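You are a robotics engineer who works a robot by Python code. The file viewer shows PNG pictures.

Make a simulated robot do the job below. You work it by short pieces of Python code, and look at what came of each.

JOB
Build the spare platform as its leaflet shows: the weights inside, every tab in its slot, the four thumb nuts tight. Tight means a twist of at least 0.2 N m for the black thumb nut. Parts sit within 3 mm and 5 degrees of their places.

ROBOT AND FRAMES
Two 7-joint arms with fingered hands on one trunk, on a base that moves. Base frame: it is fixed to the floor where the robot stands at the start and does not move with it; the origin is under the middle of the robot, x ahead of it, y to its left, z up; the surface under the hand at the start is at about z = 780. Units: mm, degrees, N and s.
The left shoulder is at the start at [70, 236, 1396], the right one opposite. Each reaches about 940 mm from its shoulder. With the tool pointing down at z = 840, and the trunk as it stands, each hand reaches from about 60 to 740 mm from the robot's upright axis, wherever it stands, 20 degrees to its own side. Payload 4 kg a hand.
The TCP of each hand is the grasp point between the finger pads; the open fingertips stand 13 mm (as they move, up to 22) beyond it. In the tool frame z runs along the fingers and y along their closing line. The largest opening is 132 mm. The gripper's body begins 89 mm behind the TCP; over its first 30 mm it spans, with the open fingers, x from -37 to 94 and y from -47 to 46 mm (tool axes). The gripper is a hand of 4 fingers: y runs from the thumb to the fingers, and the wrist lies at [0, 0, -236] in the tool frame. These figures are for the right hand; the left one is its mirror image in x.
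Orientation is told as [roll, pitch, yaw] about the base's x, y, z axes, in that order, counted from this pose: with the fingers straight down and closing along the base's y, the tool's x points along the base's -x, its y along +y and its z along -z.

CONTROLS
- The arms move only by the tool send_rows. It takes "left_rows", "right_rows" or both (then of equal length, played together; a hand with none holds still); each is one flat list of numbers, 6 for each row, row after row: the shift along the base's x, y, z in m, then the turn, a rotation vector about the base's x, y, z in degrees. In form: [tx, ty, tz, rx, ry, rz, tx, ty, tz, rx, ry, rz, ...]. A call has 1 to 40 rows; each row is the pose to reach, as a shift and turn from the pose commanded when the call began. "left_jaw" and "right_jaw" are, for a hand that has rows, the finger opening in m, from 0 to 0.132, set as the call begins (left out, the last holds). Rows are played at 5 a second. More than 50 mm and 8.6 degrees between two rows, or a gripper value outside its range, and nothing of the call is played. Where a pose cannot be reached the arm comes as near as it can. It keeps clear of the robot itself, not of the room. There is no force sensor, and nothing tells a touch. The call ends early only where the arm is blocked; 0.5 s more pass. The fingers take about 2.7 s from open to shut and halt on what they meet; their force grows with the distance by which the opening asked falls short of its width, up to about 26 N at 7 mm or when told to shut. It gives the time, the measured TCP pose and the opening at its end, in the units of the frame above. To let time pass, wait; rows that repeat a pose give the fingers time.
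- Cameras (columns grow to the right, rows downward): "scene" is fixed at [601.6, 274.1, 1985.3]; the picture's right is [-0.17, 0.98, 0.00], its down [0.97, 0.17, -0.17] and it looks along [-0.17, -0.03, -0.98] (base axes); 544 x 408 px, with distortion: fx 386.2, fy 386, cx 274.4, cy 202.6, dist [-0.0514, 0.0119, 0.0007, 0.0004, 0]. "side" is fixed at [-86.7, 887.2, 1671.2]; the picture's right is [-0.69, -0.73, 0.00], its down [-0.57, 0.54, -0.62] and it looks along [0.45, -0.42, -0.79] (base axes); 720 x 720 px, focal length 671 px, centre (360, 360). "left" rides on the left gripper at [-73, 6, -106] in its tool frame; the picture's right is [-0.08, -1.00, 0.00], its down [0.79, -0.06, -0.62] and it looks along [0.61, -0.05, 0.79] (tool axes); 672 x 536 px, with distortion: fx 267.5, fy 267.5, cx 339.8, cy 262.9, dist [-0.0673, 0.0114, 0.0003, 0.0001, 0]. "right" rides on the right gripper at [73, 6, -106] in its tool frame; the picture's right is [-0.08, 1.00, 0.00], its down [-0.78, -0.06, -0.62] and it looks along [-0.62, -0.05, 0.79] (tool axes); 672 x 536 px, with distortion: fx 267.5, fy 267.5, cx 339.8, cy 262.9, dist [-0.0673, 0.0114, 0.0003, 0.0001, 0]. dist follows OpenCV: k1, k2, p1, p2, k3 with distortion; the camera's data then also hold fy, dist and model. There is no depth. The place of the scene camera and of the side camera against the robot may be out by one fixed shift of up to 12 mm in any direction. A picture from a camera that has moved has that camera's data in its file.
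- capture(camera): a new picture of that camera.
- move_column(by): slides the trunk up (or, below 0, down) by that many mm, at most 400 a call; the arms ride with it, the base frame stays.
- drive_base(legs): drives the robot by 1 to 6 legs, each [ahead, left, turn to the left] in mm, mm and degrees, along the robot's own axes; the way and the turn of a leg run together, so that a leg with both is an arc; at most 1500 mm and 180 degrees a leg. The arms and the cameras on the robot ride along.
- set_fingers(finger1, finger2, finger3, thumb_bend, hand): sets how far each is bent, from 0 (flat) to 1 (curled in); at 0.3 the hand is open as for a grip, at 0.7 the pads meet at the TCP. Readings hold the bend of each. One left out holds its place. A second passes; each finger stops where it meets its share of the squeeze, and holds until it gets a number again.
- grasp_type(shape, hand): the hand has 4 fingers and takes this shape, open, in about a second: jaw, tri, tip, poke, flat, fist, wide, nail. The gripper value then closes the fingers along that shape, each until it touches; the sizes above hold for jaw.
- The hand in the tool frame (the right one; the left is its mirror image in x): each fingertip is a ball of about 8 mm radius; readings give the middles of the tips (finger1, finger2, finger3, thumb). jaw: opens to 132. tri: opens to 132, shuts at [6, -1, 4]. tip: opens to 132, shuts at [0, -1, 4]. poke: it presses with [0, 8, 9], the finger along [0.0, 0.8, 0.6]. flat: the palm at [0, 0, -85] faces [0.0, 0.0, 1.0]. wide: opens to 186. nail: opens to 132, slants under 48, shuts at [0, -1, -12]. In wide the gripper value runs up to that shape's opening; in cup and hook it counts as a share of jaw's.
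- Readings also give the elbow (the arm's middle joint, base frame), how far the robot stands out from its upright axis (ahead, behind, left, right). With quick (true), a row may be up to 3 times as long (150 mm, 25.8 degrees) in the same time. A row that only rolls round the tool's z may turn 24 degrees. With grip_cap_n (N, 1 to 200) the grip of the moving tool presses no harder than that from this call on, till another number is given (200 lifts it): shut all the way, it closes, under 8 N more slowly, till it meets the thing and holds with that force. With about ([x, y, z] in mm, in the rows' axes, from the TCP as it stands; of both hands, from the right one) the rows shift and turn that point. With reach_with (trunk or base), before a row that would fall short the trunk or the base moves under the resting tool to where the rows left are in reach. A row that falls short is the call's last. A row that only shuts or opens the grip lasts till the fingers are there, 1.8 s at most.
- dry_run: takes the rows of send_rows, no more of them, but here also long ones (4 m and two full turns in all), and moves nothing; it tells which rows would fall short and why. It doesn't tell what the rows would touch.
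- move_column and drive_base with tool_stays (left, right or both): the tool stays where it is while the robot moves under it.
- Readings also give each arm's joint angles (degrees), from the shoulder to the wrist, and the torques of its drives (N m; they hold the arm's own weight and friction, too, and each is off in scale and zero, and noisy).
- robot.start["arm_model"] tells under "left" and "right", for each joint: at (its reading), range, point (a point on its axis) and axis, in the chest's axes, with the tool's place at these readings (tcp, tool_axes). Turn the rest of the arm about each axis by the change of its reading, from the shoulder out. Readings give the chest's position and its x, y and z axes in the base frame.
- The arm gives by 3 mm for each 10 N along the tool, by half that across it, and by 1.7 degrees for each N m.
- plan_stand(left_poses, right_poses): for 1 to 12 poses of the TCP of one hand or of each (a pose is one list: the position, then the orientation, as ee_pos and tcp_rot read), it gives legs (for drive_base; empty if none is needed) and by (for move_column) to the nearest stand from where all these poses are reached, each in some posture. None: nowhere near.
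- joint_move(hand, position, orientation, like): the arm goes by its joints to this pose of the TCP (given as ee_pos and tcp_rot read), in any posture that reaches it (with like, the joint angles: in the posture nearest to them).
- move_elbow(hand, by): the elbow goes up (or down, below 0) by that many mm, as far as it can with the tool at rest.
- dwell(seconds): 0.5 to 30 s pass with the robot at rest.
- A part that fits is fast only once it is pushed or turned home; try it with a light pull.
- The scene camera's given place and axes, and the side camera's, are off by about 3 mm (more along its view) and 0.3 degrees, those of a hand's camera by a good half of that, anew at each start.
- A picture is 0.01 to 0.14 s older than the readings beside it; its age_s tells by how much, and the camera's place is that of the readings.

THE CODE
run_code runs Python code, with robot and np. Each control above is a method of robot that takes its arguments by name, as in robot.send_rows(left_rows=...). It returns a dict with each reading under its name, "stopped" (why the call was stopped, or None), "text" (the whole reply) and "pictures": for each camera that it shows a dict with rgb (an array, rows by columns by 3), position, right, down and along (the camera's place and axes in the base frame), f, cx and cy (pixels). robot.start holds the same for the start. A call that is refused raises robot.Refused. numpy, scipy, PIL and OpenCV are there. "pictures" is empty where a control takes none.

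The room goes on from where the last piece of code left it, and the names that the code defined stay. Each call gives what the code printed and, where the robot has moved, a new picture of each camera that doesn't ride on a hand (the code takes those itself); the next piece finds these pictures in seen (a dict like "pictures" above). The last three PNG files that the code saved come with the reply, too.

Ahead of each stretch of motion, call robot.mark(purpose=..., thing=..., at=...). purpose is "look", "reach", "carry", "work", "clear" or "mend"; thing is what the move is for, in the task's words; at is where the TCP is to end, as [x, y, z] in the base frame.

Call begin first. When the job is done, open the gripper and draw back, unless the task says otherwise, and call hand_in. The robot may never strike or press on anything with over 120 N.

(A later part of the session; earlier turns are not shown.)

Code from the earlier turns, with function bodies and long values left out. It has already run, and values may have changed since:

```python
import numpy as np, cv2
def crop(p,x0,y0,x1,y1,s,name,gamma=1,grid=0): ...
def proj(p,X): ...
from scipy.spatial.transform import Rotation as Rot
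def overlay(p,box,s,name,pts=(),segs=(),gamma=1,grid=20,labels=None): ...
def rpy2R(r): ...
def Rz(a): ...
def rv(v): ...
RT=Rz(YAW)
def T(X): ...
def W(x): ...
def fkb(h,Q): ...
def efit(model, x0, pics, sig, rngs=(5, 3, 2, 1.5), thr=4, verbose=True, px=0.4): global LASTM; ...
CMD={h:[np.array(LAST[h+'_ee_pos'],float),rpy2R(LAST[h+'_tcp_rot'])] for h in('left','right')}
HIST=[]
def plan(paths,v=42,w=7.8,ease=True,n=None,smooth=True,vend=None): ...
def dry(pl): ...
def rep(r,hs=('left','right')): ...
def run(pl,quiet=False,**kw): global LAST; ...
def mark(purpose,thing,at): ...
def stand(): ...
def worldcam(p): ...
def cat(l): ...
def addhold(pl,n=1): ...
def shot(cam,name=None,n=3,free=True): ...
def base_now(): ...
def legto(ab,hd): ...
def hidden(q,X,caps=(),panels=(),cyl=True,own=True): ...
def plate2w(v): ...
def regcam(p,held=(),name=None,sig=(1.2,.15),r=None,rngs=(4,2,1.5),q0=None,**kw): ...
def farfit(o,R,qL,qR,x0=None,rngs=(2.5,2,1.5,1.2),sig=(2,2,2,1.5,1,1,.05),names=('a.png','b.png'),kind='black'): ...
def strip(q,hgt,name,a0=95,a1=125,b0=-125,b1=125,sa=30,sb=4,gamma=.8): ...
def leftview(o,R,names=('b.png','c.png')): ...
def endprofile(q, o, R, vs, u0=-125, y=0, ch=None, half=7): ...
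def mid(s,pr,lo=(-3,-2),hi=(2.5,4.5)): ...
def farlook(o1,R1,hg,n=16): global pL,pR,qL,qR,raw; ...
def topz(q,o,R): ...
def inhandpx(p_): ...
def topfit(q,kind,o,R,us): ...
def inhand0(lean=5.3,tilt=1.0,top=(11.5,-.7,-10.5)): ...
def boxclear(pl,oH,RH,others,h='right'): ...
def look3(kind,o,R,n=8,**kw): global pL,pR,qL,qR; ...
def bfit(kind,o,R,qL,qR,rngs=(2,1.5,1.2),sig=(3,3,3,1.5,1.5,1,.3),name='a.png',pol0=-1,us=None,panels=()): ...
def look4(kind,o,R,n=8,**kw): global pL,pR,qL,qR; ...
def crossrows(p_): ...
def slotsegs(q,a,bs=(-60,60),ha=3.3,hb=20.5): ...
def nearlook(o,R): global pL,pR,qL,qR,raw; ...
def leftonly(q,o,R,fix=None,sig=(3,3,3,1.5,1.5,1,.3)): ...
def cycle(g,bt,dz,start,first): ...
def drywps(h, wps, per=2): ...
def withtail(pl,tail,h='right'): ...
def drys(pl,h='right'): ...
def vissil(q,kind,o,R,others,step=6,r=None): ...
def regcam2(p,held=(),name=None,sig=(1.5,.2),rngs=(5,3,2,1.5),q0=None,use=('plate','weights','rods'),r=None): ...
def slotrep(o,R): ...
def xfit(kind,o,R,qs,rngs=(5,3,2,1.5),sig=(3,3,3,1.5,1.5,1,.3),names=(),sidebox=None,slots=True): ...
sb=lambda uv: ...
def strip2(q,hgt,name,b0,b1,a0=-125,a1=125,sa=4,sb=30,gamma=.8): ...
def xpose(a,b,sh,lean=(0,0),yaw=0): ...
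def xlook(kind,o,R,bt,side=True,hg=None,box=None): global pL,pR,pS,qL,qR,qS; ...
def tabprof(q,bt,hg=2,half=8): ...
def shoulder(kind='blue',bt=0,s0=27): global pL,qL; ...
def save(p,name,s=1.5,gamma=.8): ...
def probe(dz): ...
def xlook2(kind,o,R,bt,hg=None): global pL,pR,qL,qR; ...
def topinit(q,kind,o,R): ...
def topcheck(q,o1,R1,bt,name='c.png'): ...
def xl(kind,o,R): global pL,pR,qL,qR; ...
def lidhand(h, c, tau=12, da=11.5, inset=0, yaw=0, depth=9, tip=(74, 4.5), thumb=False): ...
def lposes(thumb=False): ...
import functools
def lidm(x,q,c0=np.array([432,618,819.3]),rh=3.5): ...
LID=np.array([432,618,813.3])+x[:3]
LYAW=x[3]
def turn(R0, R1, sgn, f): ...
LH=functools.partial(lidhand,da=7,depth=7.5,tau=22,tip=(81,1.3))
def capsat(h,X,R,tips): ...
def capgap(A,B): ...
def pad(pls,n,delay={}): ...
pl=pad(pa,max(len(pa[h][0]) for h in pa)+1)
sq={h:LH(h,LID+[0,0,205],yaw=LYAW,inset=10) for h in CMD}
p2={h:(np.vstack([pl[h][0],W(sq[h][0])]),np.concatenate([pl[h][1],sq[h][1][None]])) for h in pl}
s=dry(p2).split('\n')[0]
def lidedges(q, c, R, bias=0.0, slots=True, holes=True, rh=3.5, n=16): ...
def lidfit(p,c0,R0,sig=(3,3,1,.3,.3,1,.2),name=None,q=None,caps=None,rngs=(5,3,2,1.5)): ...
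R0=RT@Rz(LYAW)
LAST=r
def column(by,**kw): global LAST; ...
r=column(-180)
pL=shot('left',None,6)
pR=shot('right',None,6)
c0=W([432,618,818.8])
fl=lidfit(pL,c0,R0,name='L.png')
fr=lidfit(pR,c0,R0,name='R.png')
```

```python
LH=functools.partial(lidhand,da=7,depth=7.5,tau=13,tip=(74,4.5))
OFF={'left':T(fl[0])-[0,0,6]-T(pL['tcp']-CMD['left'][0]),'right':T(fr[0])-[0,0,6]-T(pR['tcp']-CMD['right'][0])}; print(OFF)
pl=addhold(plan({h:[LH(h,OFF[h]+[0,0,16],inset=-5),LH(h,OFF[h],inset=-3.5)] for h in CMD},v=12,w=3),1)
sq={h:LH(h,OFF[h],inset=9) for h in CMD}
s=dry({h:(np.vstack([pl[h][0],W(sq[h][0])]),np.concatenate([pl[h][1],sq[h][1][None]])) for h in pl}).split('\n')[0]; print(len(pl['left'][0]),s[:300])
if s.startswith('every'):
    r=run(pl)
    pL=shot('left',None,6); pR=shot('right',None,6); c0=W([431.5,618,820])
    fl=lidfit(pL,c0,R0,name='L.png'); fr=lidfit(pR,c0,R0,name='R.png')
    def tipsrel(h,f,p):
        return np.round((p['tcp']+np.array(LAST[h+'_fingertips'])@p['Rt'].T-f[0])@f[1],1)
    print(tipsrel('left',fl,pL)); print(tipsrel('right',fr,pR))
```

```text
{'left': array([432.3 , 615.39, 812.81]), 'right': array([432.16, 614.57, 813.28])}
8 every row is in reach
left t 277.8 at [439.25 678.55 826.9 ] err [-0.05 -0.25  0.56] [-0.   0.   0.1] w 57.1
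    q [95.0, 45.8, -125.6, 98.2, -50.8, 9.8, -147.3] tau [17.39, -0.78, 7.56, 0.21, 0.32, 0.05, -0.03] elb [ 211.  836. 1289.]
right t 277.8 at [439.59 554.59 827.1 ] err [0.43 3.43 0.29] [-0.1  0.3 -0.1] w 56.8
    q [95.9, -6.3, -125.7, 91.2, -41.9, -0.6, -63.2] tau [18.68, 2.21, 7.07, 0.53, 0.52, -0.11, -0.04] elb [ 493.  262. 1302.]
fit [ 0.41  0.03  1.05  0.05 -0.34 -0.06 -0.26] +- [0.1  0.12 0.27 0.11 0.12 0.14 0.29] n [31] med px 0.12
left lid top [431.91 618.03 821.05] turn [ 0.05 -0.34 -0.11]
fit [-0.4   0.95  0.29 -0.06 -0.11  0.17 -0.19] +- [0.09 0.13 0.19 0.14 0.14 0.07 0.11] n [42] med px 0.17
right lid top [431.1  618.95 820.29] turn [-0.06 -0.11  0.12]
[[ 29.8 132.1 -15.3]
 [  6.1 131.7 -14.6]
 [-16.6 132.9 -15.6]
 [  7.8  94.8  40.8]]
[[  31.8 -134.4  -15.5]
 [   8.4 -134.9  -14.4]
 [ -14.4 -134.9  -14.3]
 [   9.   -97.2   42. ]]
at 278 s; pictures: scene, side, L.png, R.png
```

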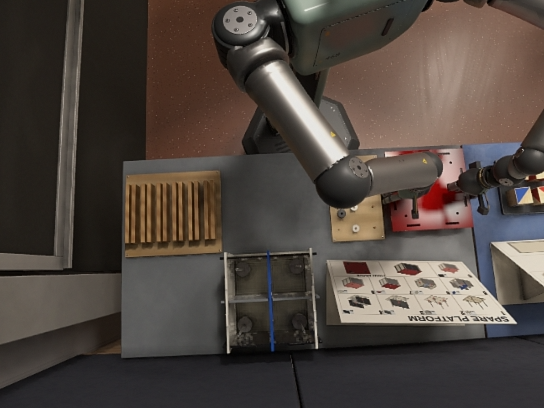

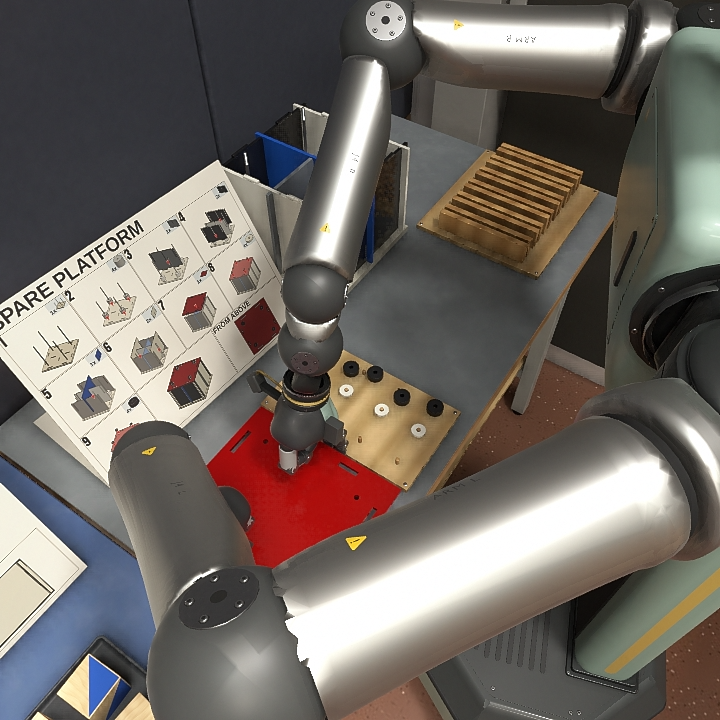

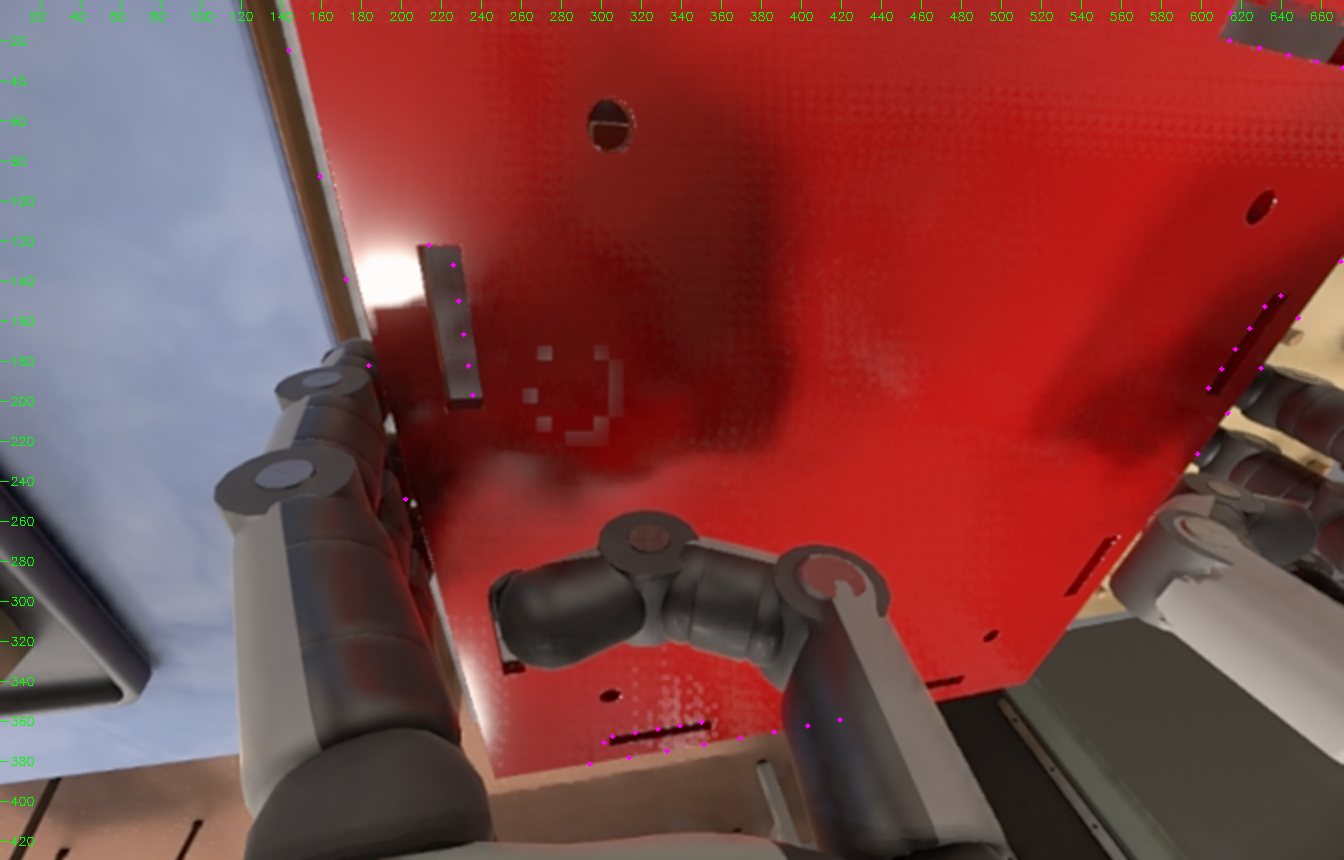

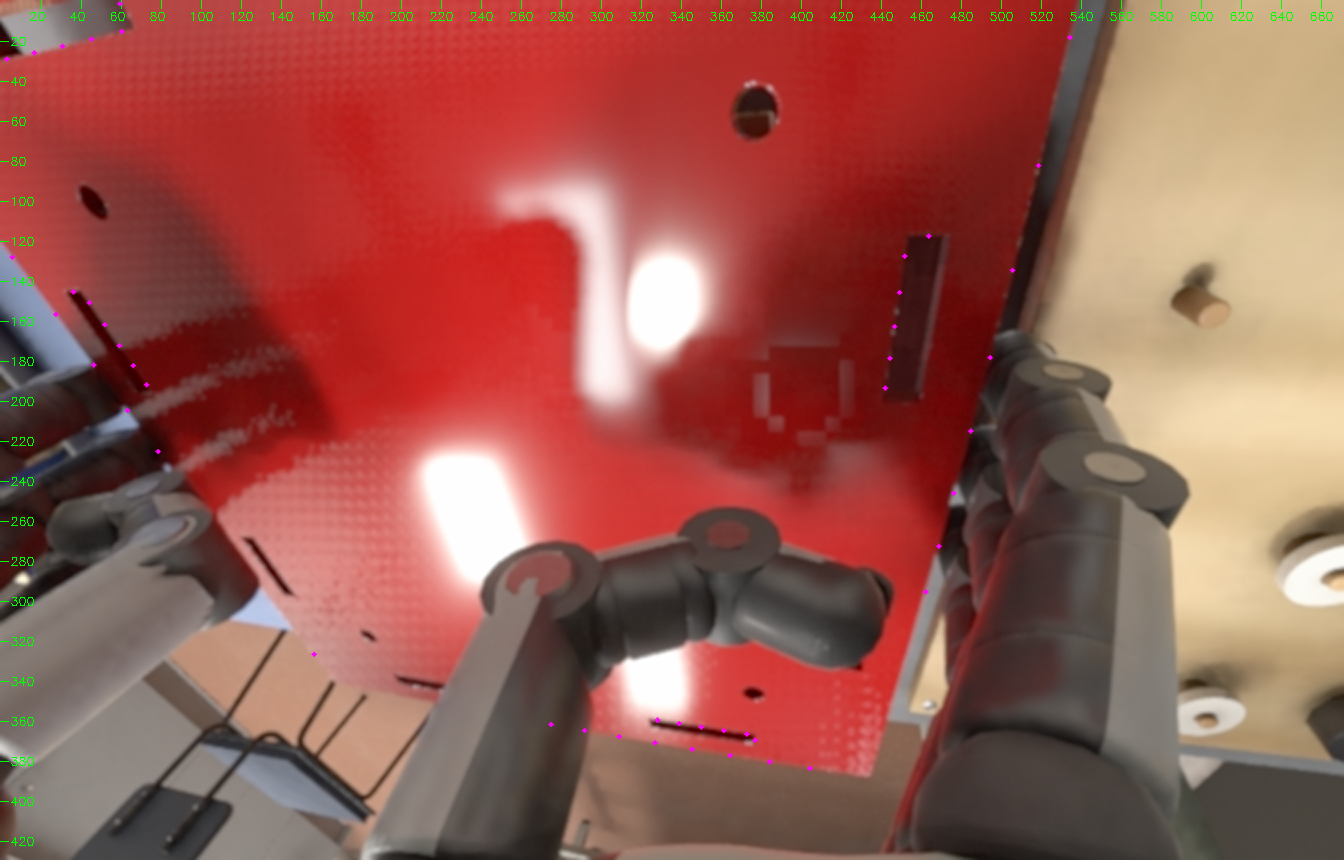

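```python
def both(ds,**kw):
    # ds: list of {hand: offset}
    return run({h:(np.array([CMD[h][0]+W(d[h]) for d in ds]),np.array([CMD[h][1]]*len(ds))) for h in CMD},**kw)
PRE=LAST
r=both([{'left':(0,-s,0),'right':(0,s,0)} for s in(1.5,3.5,5.5,7.5,9,9,9)])
for h in CMD: print(h,r[h+'_bend'],r[h+'_fingertips'],'dtau',np.round(np.array(r[h+'_joint torques'])-PRE[h+'_joint torques'],2))
def force(h,r,r0):
    Rb,o=stand(); x,rr,pts,axs=fkb(h,np.array([r[h+'_joint angles']],float))
    tip=x[0]+rr[0]@np.array([0,74,-3.]); J=np.cross(axs[0],tip-pts[0])/1000
    F=np.linalg.lstsq(J,np.array(r[h+'_joint torques'])-r0[h+'_joint torques'],rcond=None)[0]; return np.round(T(Rb@F),1)
for h in CMD: print(h,'force',force(h,r,PRE))
pL=shot('left',None,6); pR=shot('right',None,6)
crop(pL,100,20,360,400,3,'L.png',.6,20); crop(pR,320,20,580,400,3,'R.png',.6,20)
```

```text
left t 279.3 at [438.44 674.53 824.7 ] err [-0.86  4.73 -1.64] [ 0.4 -0.1  0.3] w 57.0
    q [94.8, 45.5, -125.4, 98.7, -50.9, 9.0, -146.4] tau [17.34, -3.09, 10.03, 4.28, 1.81, 1.97, -0.07] elb [ 211.  839. 1285.]
right t 279.3 at [438.44 559.47 826.1 ] err [-0.71 -0.7  -0.71] [-0.9  0.3 -0.2] w 56.3
    q [95.6, -7.4, -125.6, 89.7, -42.6, 0.3, -63.1] tau [20.15, 0.99, 10.22, -2.3, 3.7, -0.93, -0.01] elb [ 493.  266. 1302.]
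left [0.29, 0.29, 0.29, 1.0] [[-22.7, 74.3, 4.1], [0.2, 74.3, 4.0], [22.7, 75.7, 4.3], [-0.6, 24.8, -41.6]] dtau [-0.05 -2.31  2.47  4.07  1.49  1.92 -0.04]
right [0.3, 0.3, 0.3, 1.0] [[23.4, 73.9, 5.5], [-0.2, 74.4, 6.7], [-22.8, 74.4, 4.5], [0.1, 25.0, -42.1]] dtau [ 1.47 -1.22  3.15 -2.83  3.18 -0.82  0.03]
left force [-1.8 -8.8  4.7]
right force [ 1.8 10.  -2.5]
at 279 s; pictures: scene, side, L.png, R.png
```

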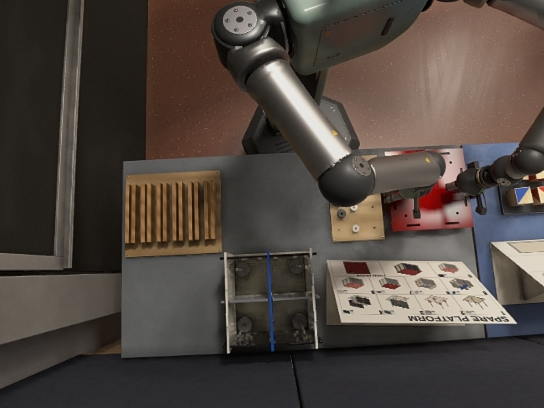

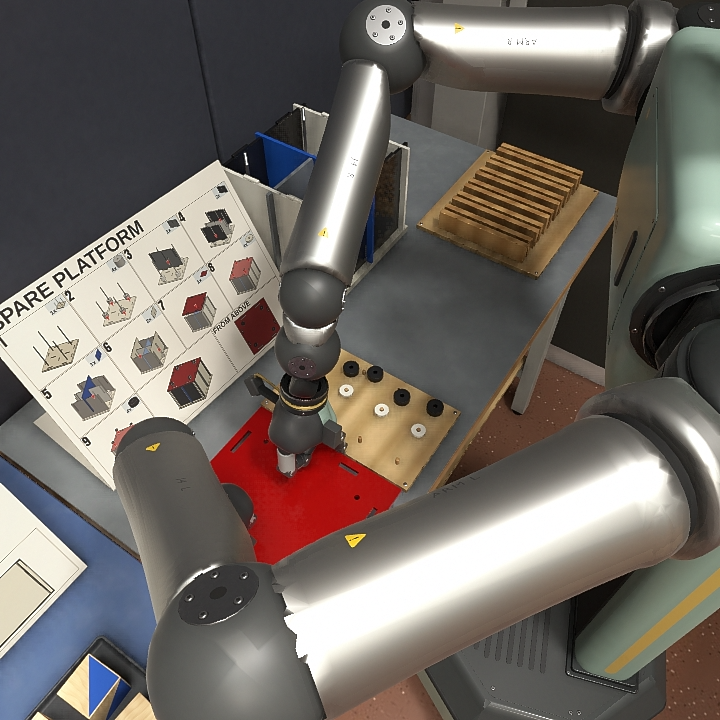

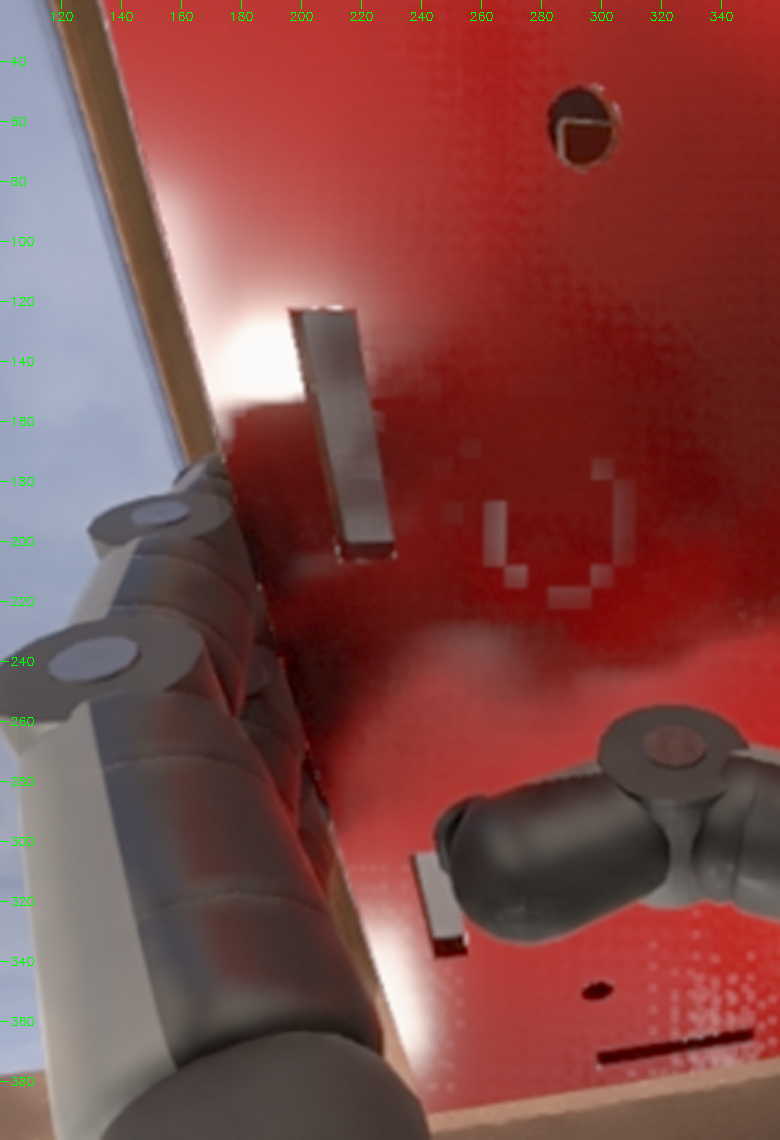

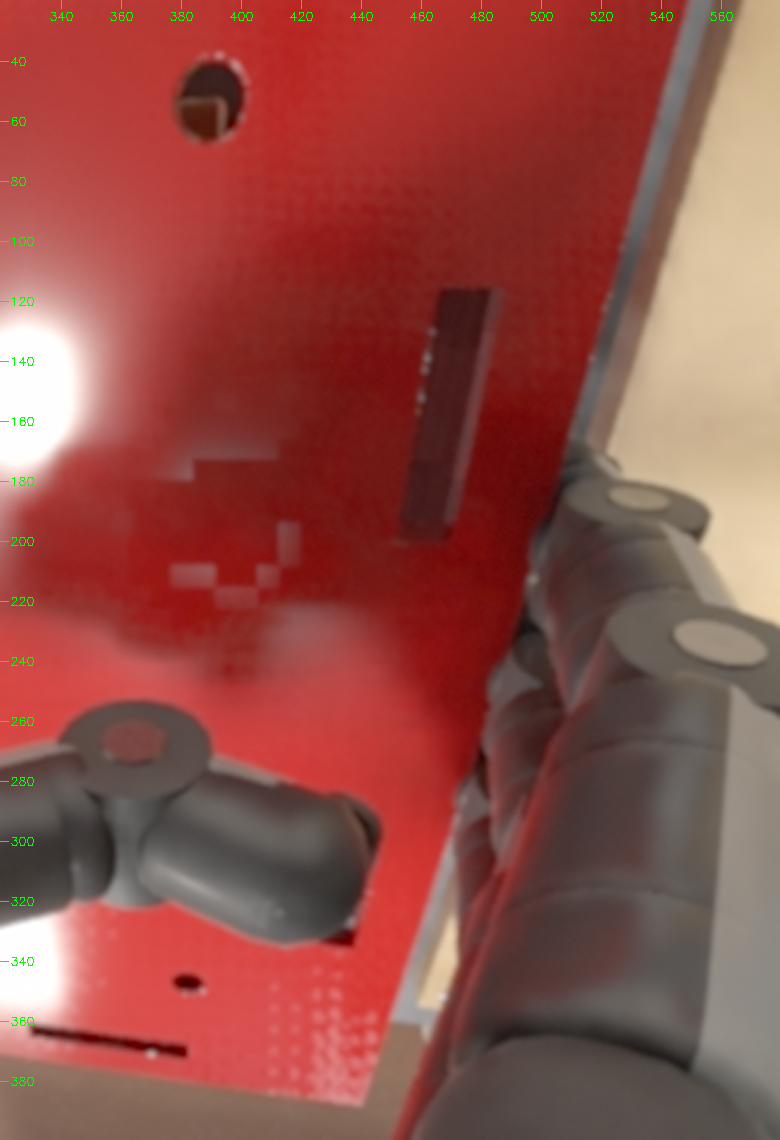

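```python
mark('carry','red lid',LH('left',(726,117.3,975.6))[0])
r=both([{'left':(0,-s,z),'right':(0,s,z)} for s,z in((1.5,0),(3,0),(3,1),(3,3),(3,6),(3,10),(3,14),(3,16),(3,16))])
for h in CMD: print(h,r[h+'_bend'],r[h+'_fingertips'],'force',force(h,r,PRE))
pL=shot('left',None,6); pR=shot('right',None,6)
c0=W([431.5,618,835.5]); fl=lidfit(pL,c0,R0,name='L.png'); fr=lidfit(pR,c0,R0,name='R.png')
print(tipsrel('left',fl,pL)); print(tipsrel('right',fr,pR))
```

```text
left t 281.2 at [438.2 675.3 840.5] err [-1.1   8.5  -1.84] [0.5 0.  0.4] w 58.9
    q [96.5, 46.1, -124.8, 100.2, -52.6, 9.4, -145.5] tau [16.54, -5.2, 11.3, 5.99, 2.59, 3.04, -0.07] elb [ 211.  836. 1294.]
right t 281.2 at [439.99 560.86 838.7 ] err [ 0.83 -2.31 -4.11] [-0.9  0.2 -0.2] w 58.5
    q [97.1, -7.0, -124.4, 90.6, -43.6, 1.0, -62.6] tau [21.52, 0.41, 12.32, -2.69, 5.0, -1.28, 0.08] elb [ 492.  263. 1309.]
left [0.27, 0.28, 0.27, 1.0] [[-22.9, 75.7, 4.9], [0.7, 75.3, 5.4], [23.2, 76.7, 4.8], [-0.2, 25.4, -42.7]] force [ -1.4 -14.1   4.1]
right [0.27, 0.27, 0.28, 1.0] [[22.8, 78.3, 3.9], [0.0, 76.7, 2.8], [-23.3, 77.6, 2.9], [-0.1, 26.3, -42.1]] force [ 1.2 13.3  0.5]
fit [-0.34  0.03 -1.42  0.05 -0.31 -0.03 -0.08] +- [0.08 0.13 0.19 0.1  0.09 0.1  0.19] n [32] med px 0.15
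left lid top [431.16 618.03 834.08] turn [ 0.05 -0.31 -0.08]
fit [-0.28  0.33 -0.43  0.1  -0.62  0.52 -0.06] +- [0.2  0.22 0.25 0.21 0.17 0.17 0.19] n [31] med px 0.22
right lid top [431.22 618.33 835.07] turn [ 0.1  -0.62  0.48]
[[ 29.2 129.9 -15.2]
 [  5.6 129.2 -15.4]
 [-16.9 130.5 -15. ]
 [  7.1  90.9  42.3]]
[[  30.8 -132.8  -16.1]
 [   8.1 -131.2  -14.4]
 [ -15.3 -131.7  -14.3]
 [   9.2  -91.3   40.1]]
at 281 s; pictures: scene, side, L.png, R.png
```

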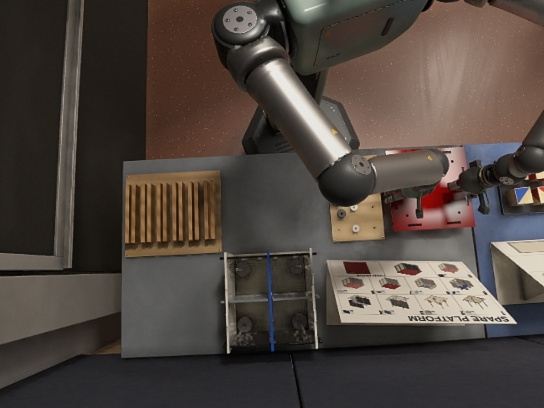

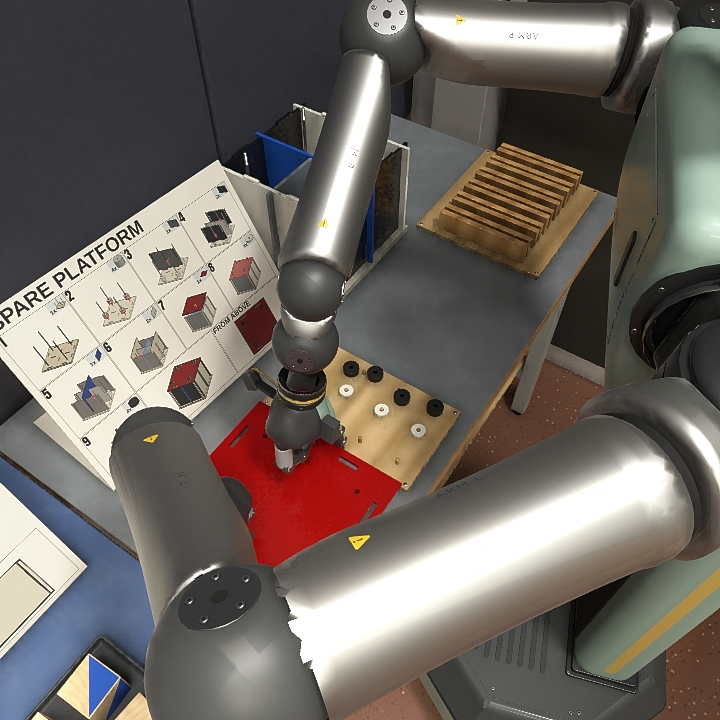

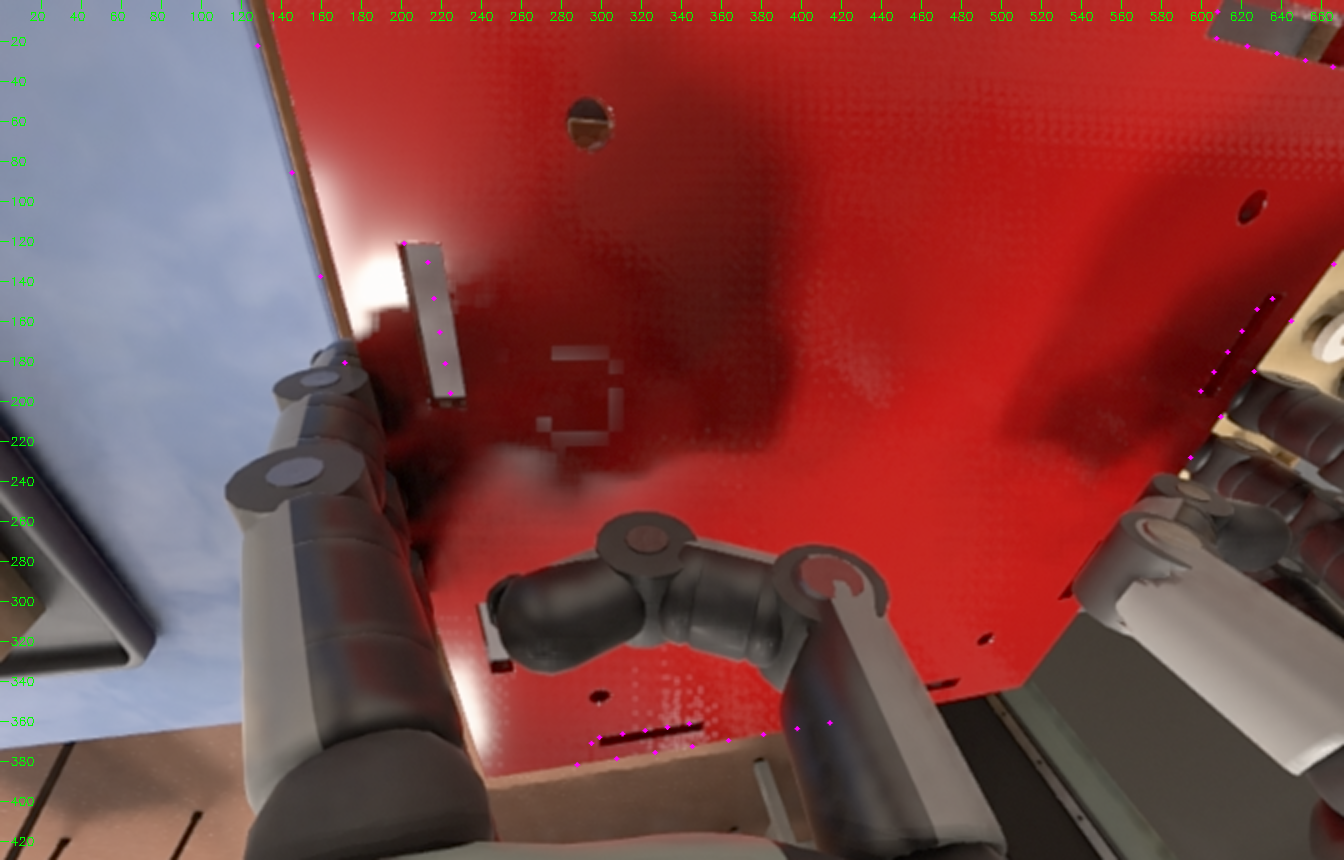

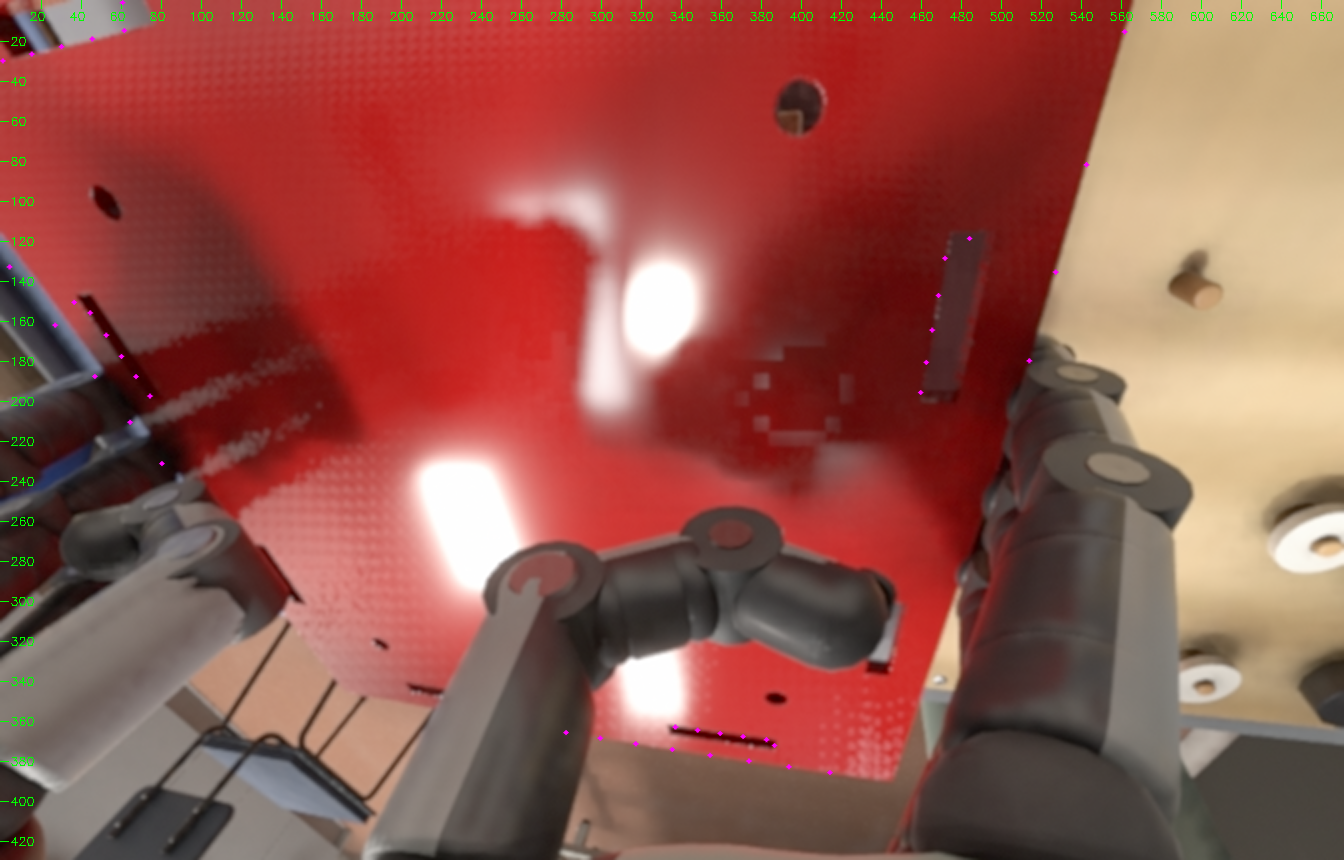

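```python
def holepx(p,uv0,r0=12):
    # middle of a dark hole in the red face
    g=p['rgb']; x0,y0=map(int,uv0); w=g[max(0,y0-22):y0+23,x0-22:x0+23]; red=w[...,0]-.5*(w[...,1]+w[...,2]); m_=red<.55*np.median(red)
    n,lab=cv2.connectedComponents(m_.astype(np.uint8)); k=np.argmax(np.bincount(lab[m_])); yy,xx=np.nonzero(lab==k)
    return np.round([(xx.min()+xx.max())/2+x0-22,(yy.min()+yy.max())/2+max(0,y0-22),xx.max()-xx.min()+1,yy.max()-yy.min()+1],1)
print(holepx(pL,(294,61)),holepx(pR,(399,52)))
r=column(176)
for h in CMD: print(h,r[h+'_bend'],r[h+'_fingertips'],'force',force(h,r,PRE))
pL=shot('left',None,4); pR=shot('right',None,4); print(holepx(pL,(294,61)),holepx(pR,(399,52))); save(pL,'L.png'); save(pR,'R.png')
print(legto((64,120),0))
```

```text
[294.  62.  21.  25.] [399.  53.  23.  27.]
left t 283.9 at [ 440.08  674.56 1015.5 ] err [ 0.79  7.77 -2.84] [0.5 0.  0.4] w 58.9
    q [97.6, 45.9, -125.9, 100.7, -52.0, 9.9, -144.9] tau [16.99, -4.99, 11.47, 6.3, 2.59, 2.97, -0.02] elb [ 210.  837. 1472.]
right t 283.9 at [ 438.98  560.47 1014.  ] err [-0.18 -2.69 -4.81] [-0.9  0.2 -0.1] w 58.5
    q [97.6, -6.9, -124.3, 91.2, -43.6, 1.2, -62.2] tau [22.12, 1.03, 12.41, -2.45, 4.9, -1.34, 0.03] elb [ 490.  265. 1481.]
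chest [-11.7, 298.3, 1455.0]
left [0.27, 0.28, 0.27, 1.0] [[-22.9, 75.7, 4.9], [0.7, 75.3, 5.4], [22.4, 76.2, 4.9], [-0.2, 25.4, -42.7]] force [ -2.1 -14.3   5.7]
right [0.27, 0.28, 0.28, 1.0] [[22.8, 76.8, 4.2], [0.0, 76.7, 2.8], [-23.3, 77.6, 2.9], [-0.1, 26.3, -42.1]] force [ 1.3 12.3  2.6]
[294.5  61.5  22.   26. ] [399.   53.5  23.   28. ]
[-17.07869019301544, -172.43211767639352, -18.909602204527257]
at 284 s; pictures: scene, side, L.png, R.png
```

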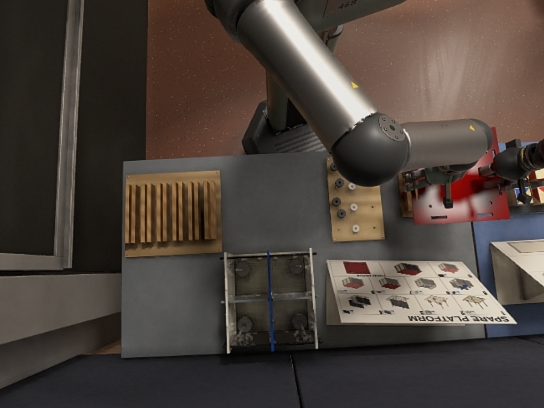

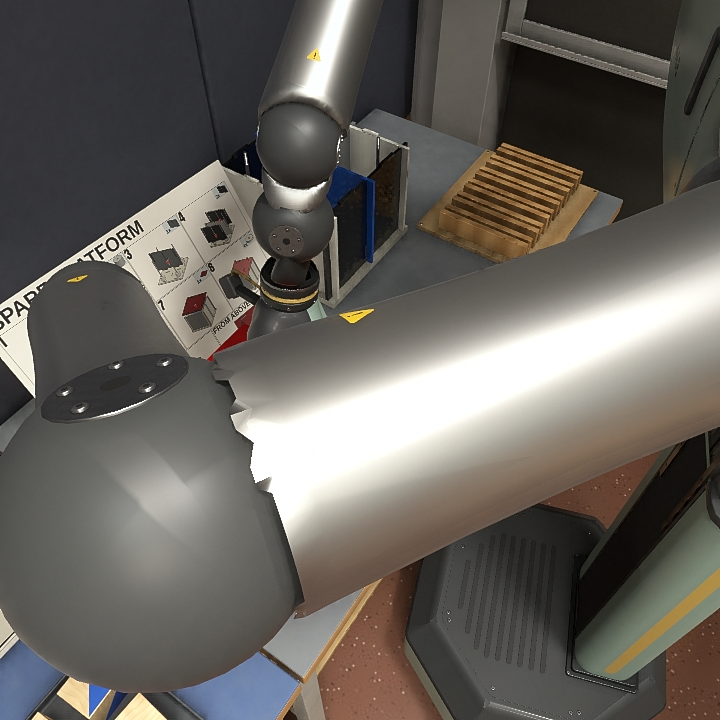

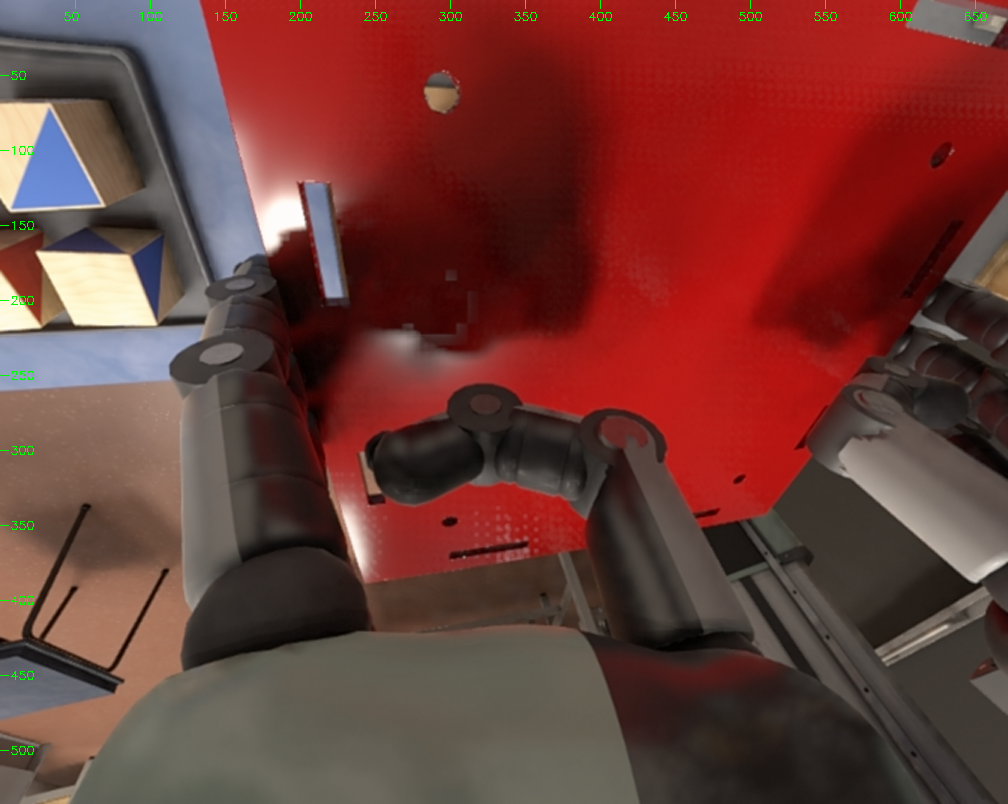

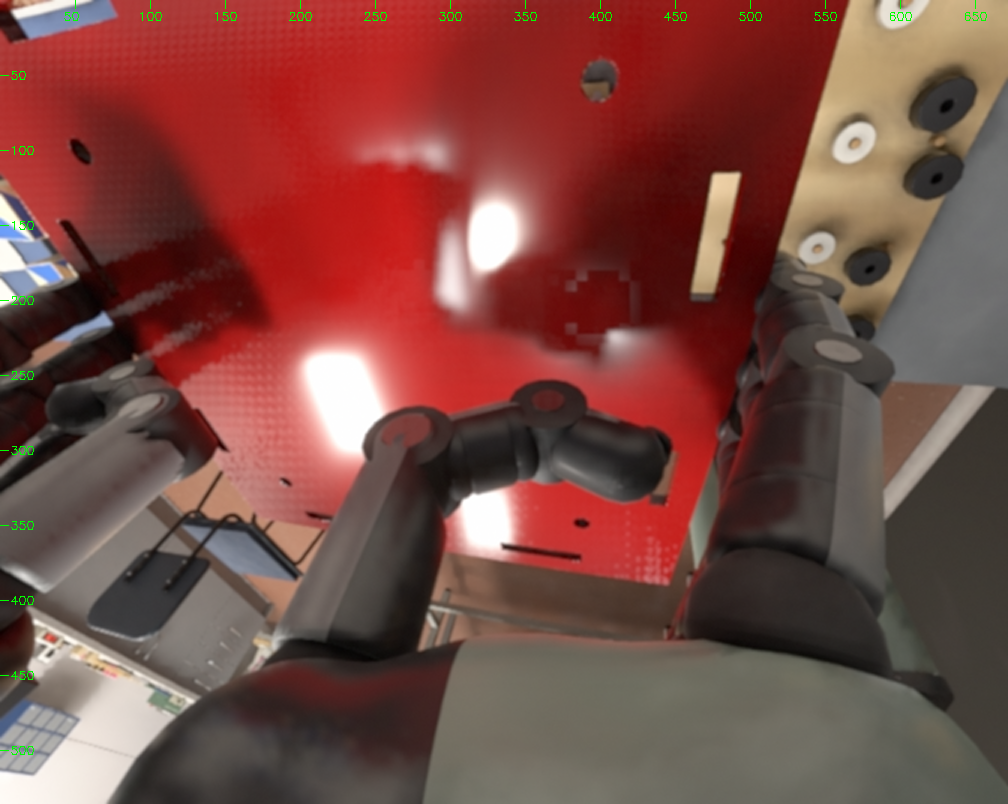

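```python
LC=[W([431.2,618.0,828.6+176]),RT@Rz(0.1)]   # commanded lid frame: middle of its underside
HL={h:(LC[1].T@(CMD[h][0]-LC[0]),LC[1].T@CMD[h][1]) for h in CMD}
def lidrows(cs,Rs): return {h:(np.array([c+R@HL[h][0] for c,R in zip(cs,Rs)]),np.array([R@HL[h][1] for R in Rs])) for h in CMD}
def lidplan(wps,start=None,**kw):
    CMD['lid']=list(LC if start is None else start); p=plan({'lid':[(np.array(x,float),RT@Rz(y) if np.isscalar(y) else y) for x,y in wps]},**kw)['lid']; del CMD['lid']; return p
def lidrun(p,**kw):
    r=run(lidrows(*p),**kw); LC[0],LC[1]=p[0][-1].copy(),p[1][-1].copy(); return r
b0,h0=base_now(); b1,h1=np.array([64,120.]),0
D=Rz(h1-h0); mv=lambda X:W([*b1,0])+D@(X-W([*b0,0])); back=lambda X:W([*b0,0])+D.T@(X-W([*b1,0]))
st=[mv(LC[0]),D@LC[1]]; print(T(st[0]))
wps=[((560,215,1020),-9),((615,135,1022),-1),((690,116,1018),0),((726,117.3,1008),0),((726,117.3,975),0)]
cs,Rs=lidplan(wps,st,v=25,w=3)
print(len(cs),dry(lidrows([back(c) for c in cs],[D.T@R for R in Rs])).split('\n')[0][:300])
```

```text
[ 527.81  305.6  1004.6 ]
16 every row is in reach
at 284 s; pictures: scene, side
```

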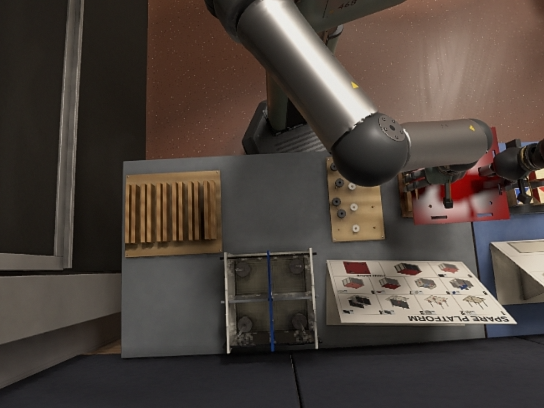

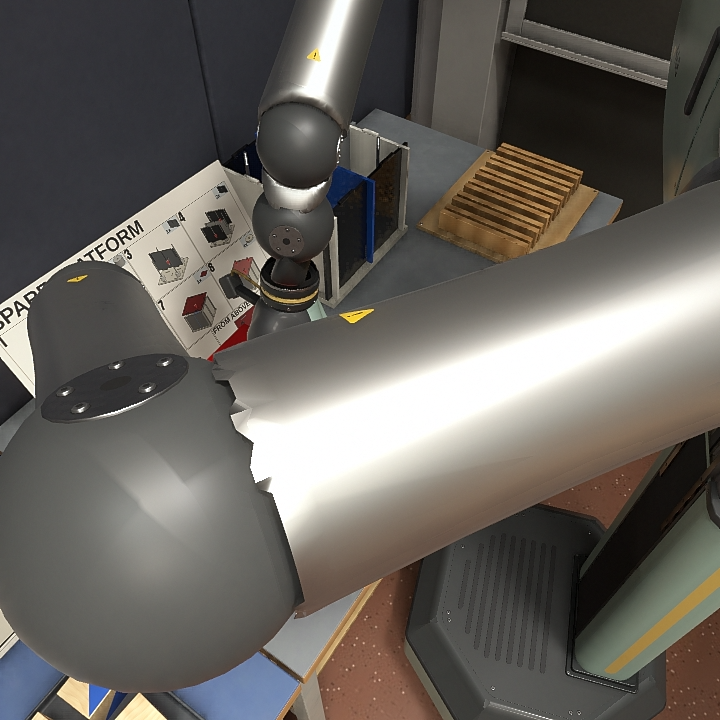

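```python
def drive(legs,**kw):
    global LAST
    r0=LAST; r=robot.drive_base(legs=legs,**kw); LAST=r
    # rigid move of the robot, from all readings that ride on it
    ks=['left_ee_pos','right_ee_pos','left_elbow','right_elbow','chest position']
    A=np.array([r0[k][:2] for k in ks],float); B=np.array([r[k][:2] for k in ks],float); a,b=A-A.mean(0),B-B.mean(0)
    th=np.degrees(np.arctan2((a[:,0]*b[:,1]-a[:,1]*b[:,0]).sum(),(a*b).sum())); th=np.mean([th,r['robot x, y, heading'][2]-r0['robot x, y, heading'][2]])
    D=Rz(th); A2=np.array([r0[k] for k in ks[:2]]).mean(0); B2=np.array([r[k] for k in ks[:2]]).mean(0); B2[2]=A2[2]
    mv=lambda X:B2+D@(X-A2)
    for h in CMD: CMD[h]=[mv(CMD[h][0]),D@CMD[h][1]]
    HIST.append((r,{h:[CMD[h][0].copy(),CMD[h][1].copy()] for h in CMD})); rep(r); print('base',base_now(),'turn',th)
    return r,mv,D
r,mv,D=drive([legto((64,120),0)])
LC=[mv(LC[0]),D@LC[1]]; print(T(LC[0]))
for h in CMD: print(h,r[h+'_bend'],r[h+'_fingertips'],'force',force(h,r,PRE))
pL=shot('left',None,4); pR=shot('right',None,4); print(holepx(pL,(294,61)),holepx(pR,(399,52))); save(pL,'L.png'); save(pR,'R.png')
```

```text
left t 285.9 at [ 554.25  352.88 1017.  ] err [ 1.88  7.47 -1.34] [ 0.6  -0.1   0.42] w 58.9
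    q [97.7, 46.0, -125.9, 100.8, -52.1, 9.9, -144.9] tau [16.13, -4.61, 10.87, 5.43, 2.77, 3.06, -0.06] elb [ 393.  584. 1472.]
right t 285.9 at [ 518.5   244.71 1015.  ] err [ 0.37 -2.88 -3.81] [-0.6   0.42  0.02] w 58.5
    q [97.6, -6.9, -124.3, 91.2, -43.7, 1.1, -62.2] tau [20.98, -0.38, 12.73, -3.43, 5.01, -1.32, -0.03] elb [ 469.  -51. 1483.]
base (array([ 64.58, 115.87]), np.float64(-0.19102535771644824)) turn -19.21757437184464
[ 528.67  301.99 1004.6 ]
left [0.27, 0.28, 0.27, 1.0] [[-22.9, 75.7, 4.9], [0.7, 75.3, 5.4], [23.1, 77.3, 5.2], [-0.2, 25.4, -42.7]] force [ -5.2 -12.1   2.3]
right [0.27, 0.28, 0.28, 1.0] [[22.8, 76.8, 4.2], [0.0, 76.7, 2.8], [-23.3, 77.6, 2.9], [-0.1, 26.3, -42.1]] force [ 6.2 14.  -1.5]
[294.   61.5  23.   26. ] [399.   52.5  25.   30. ]
at 286 s; pictures: scene, side, L.png, R.png
```

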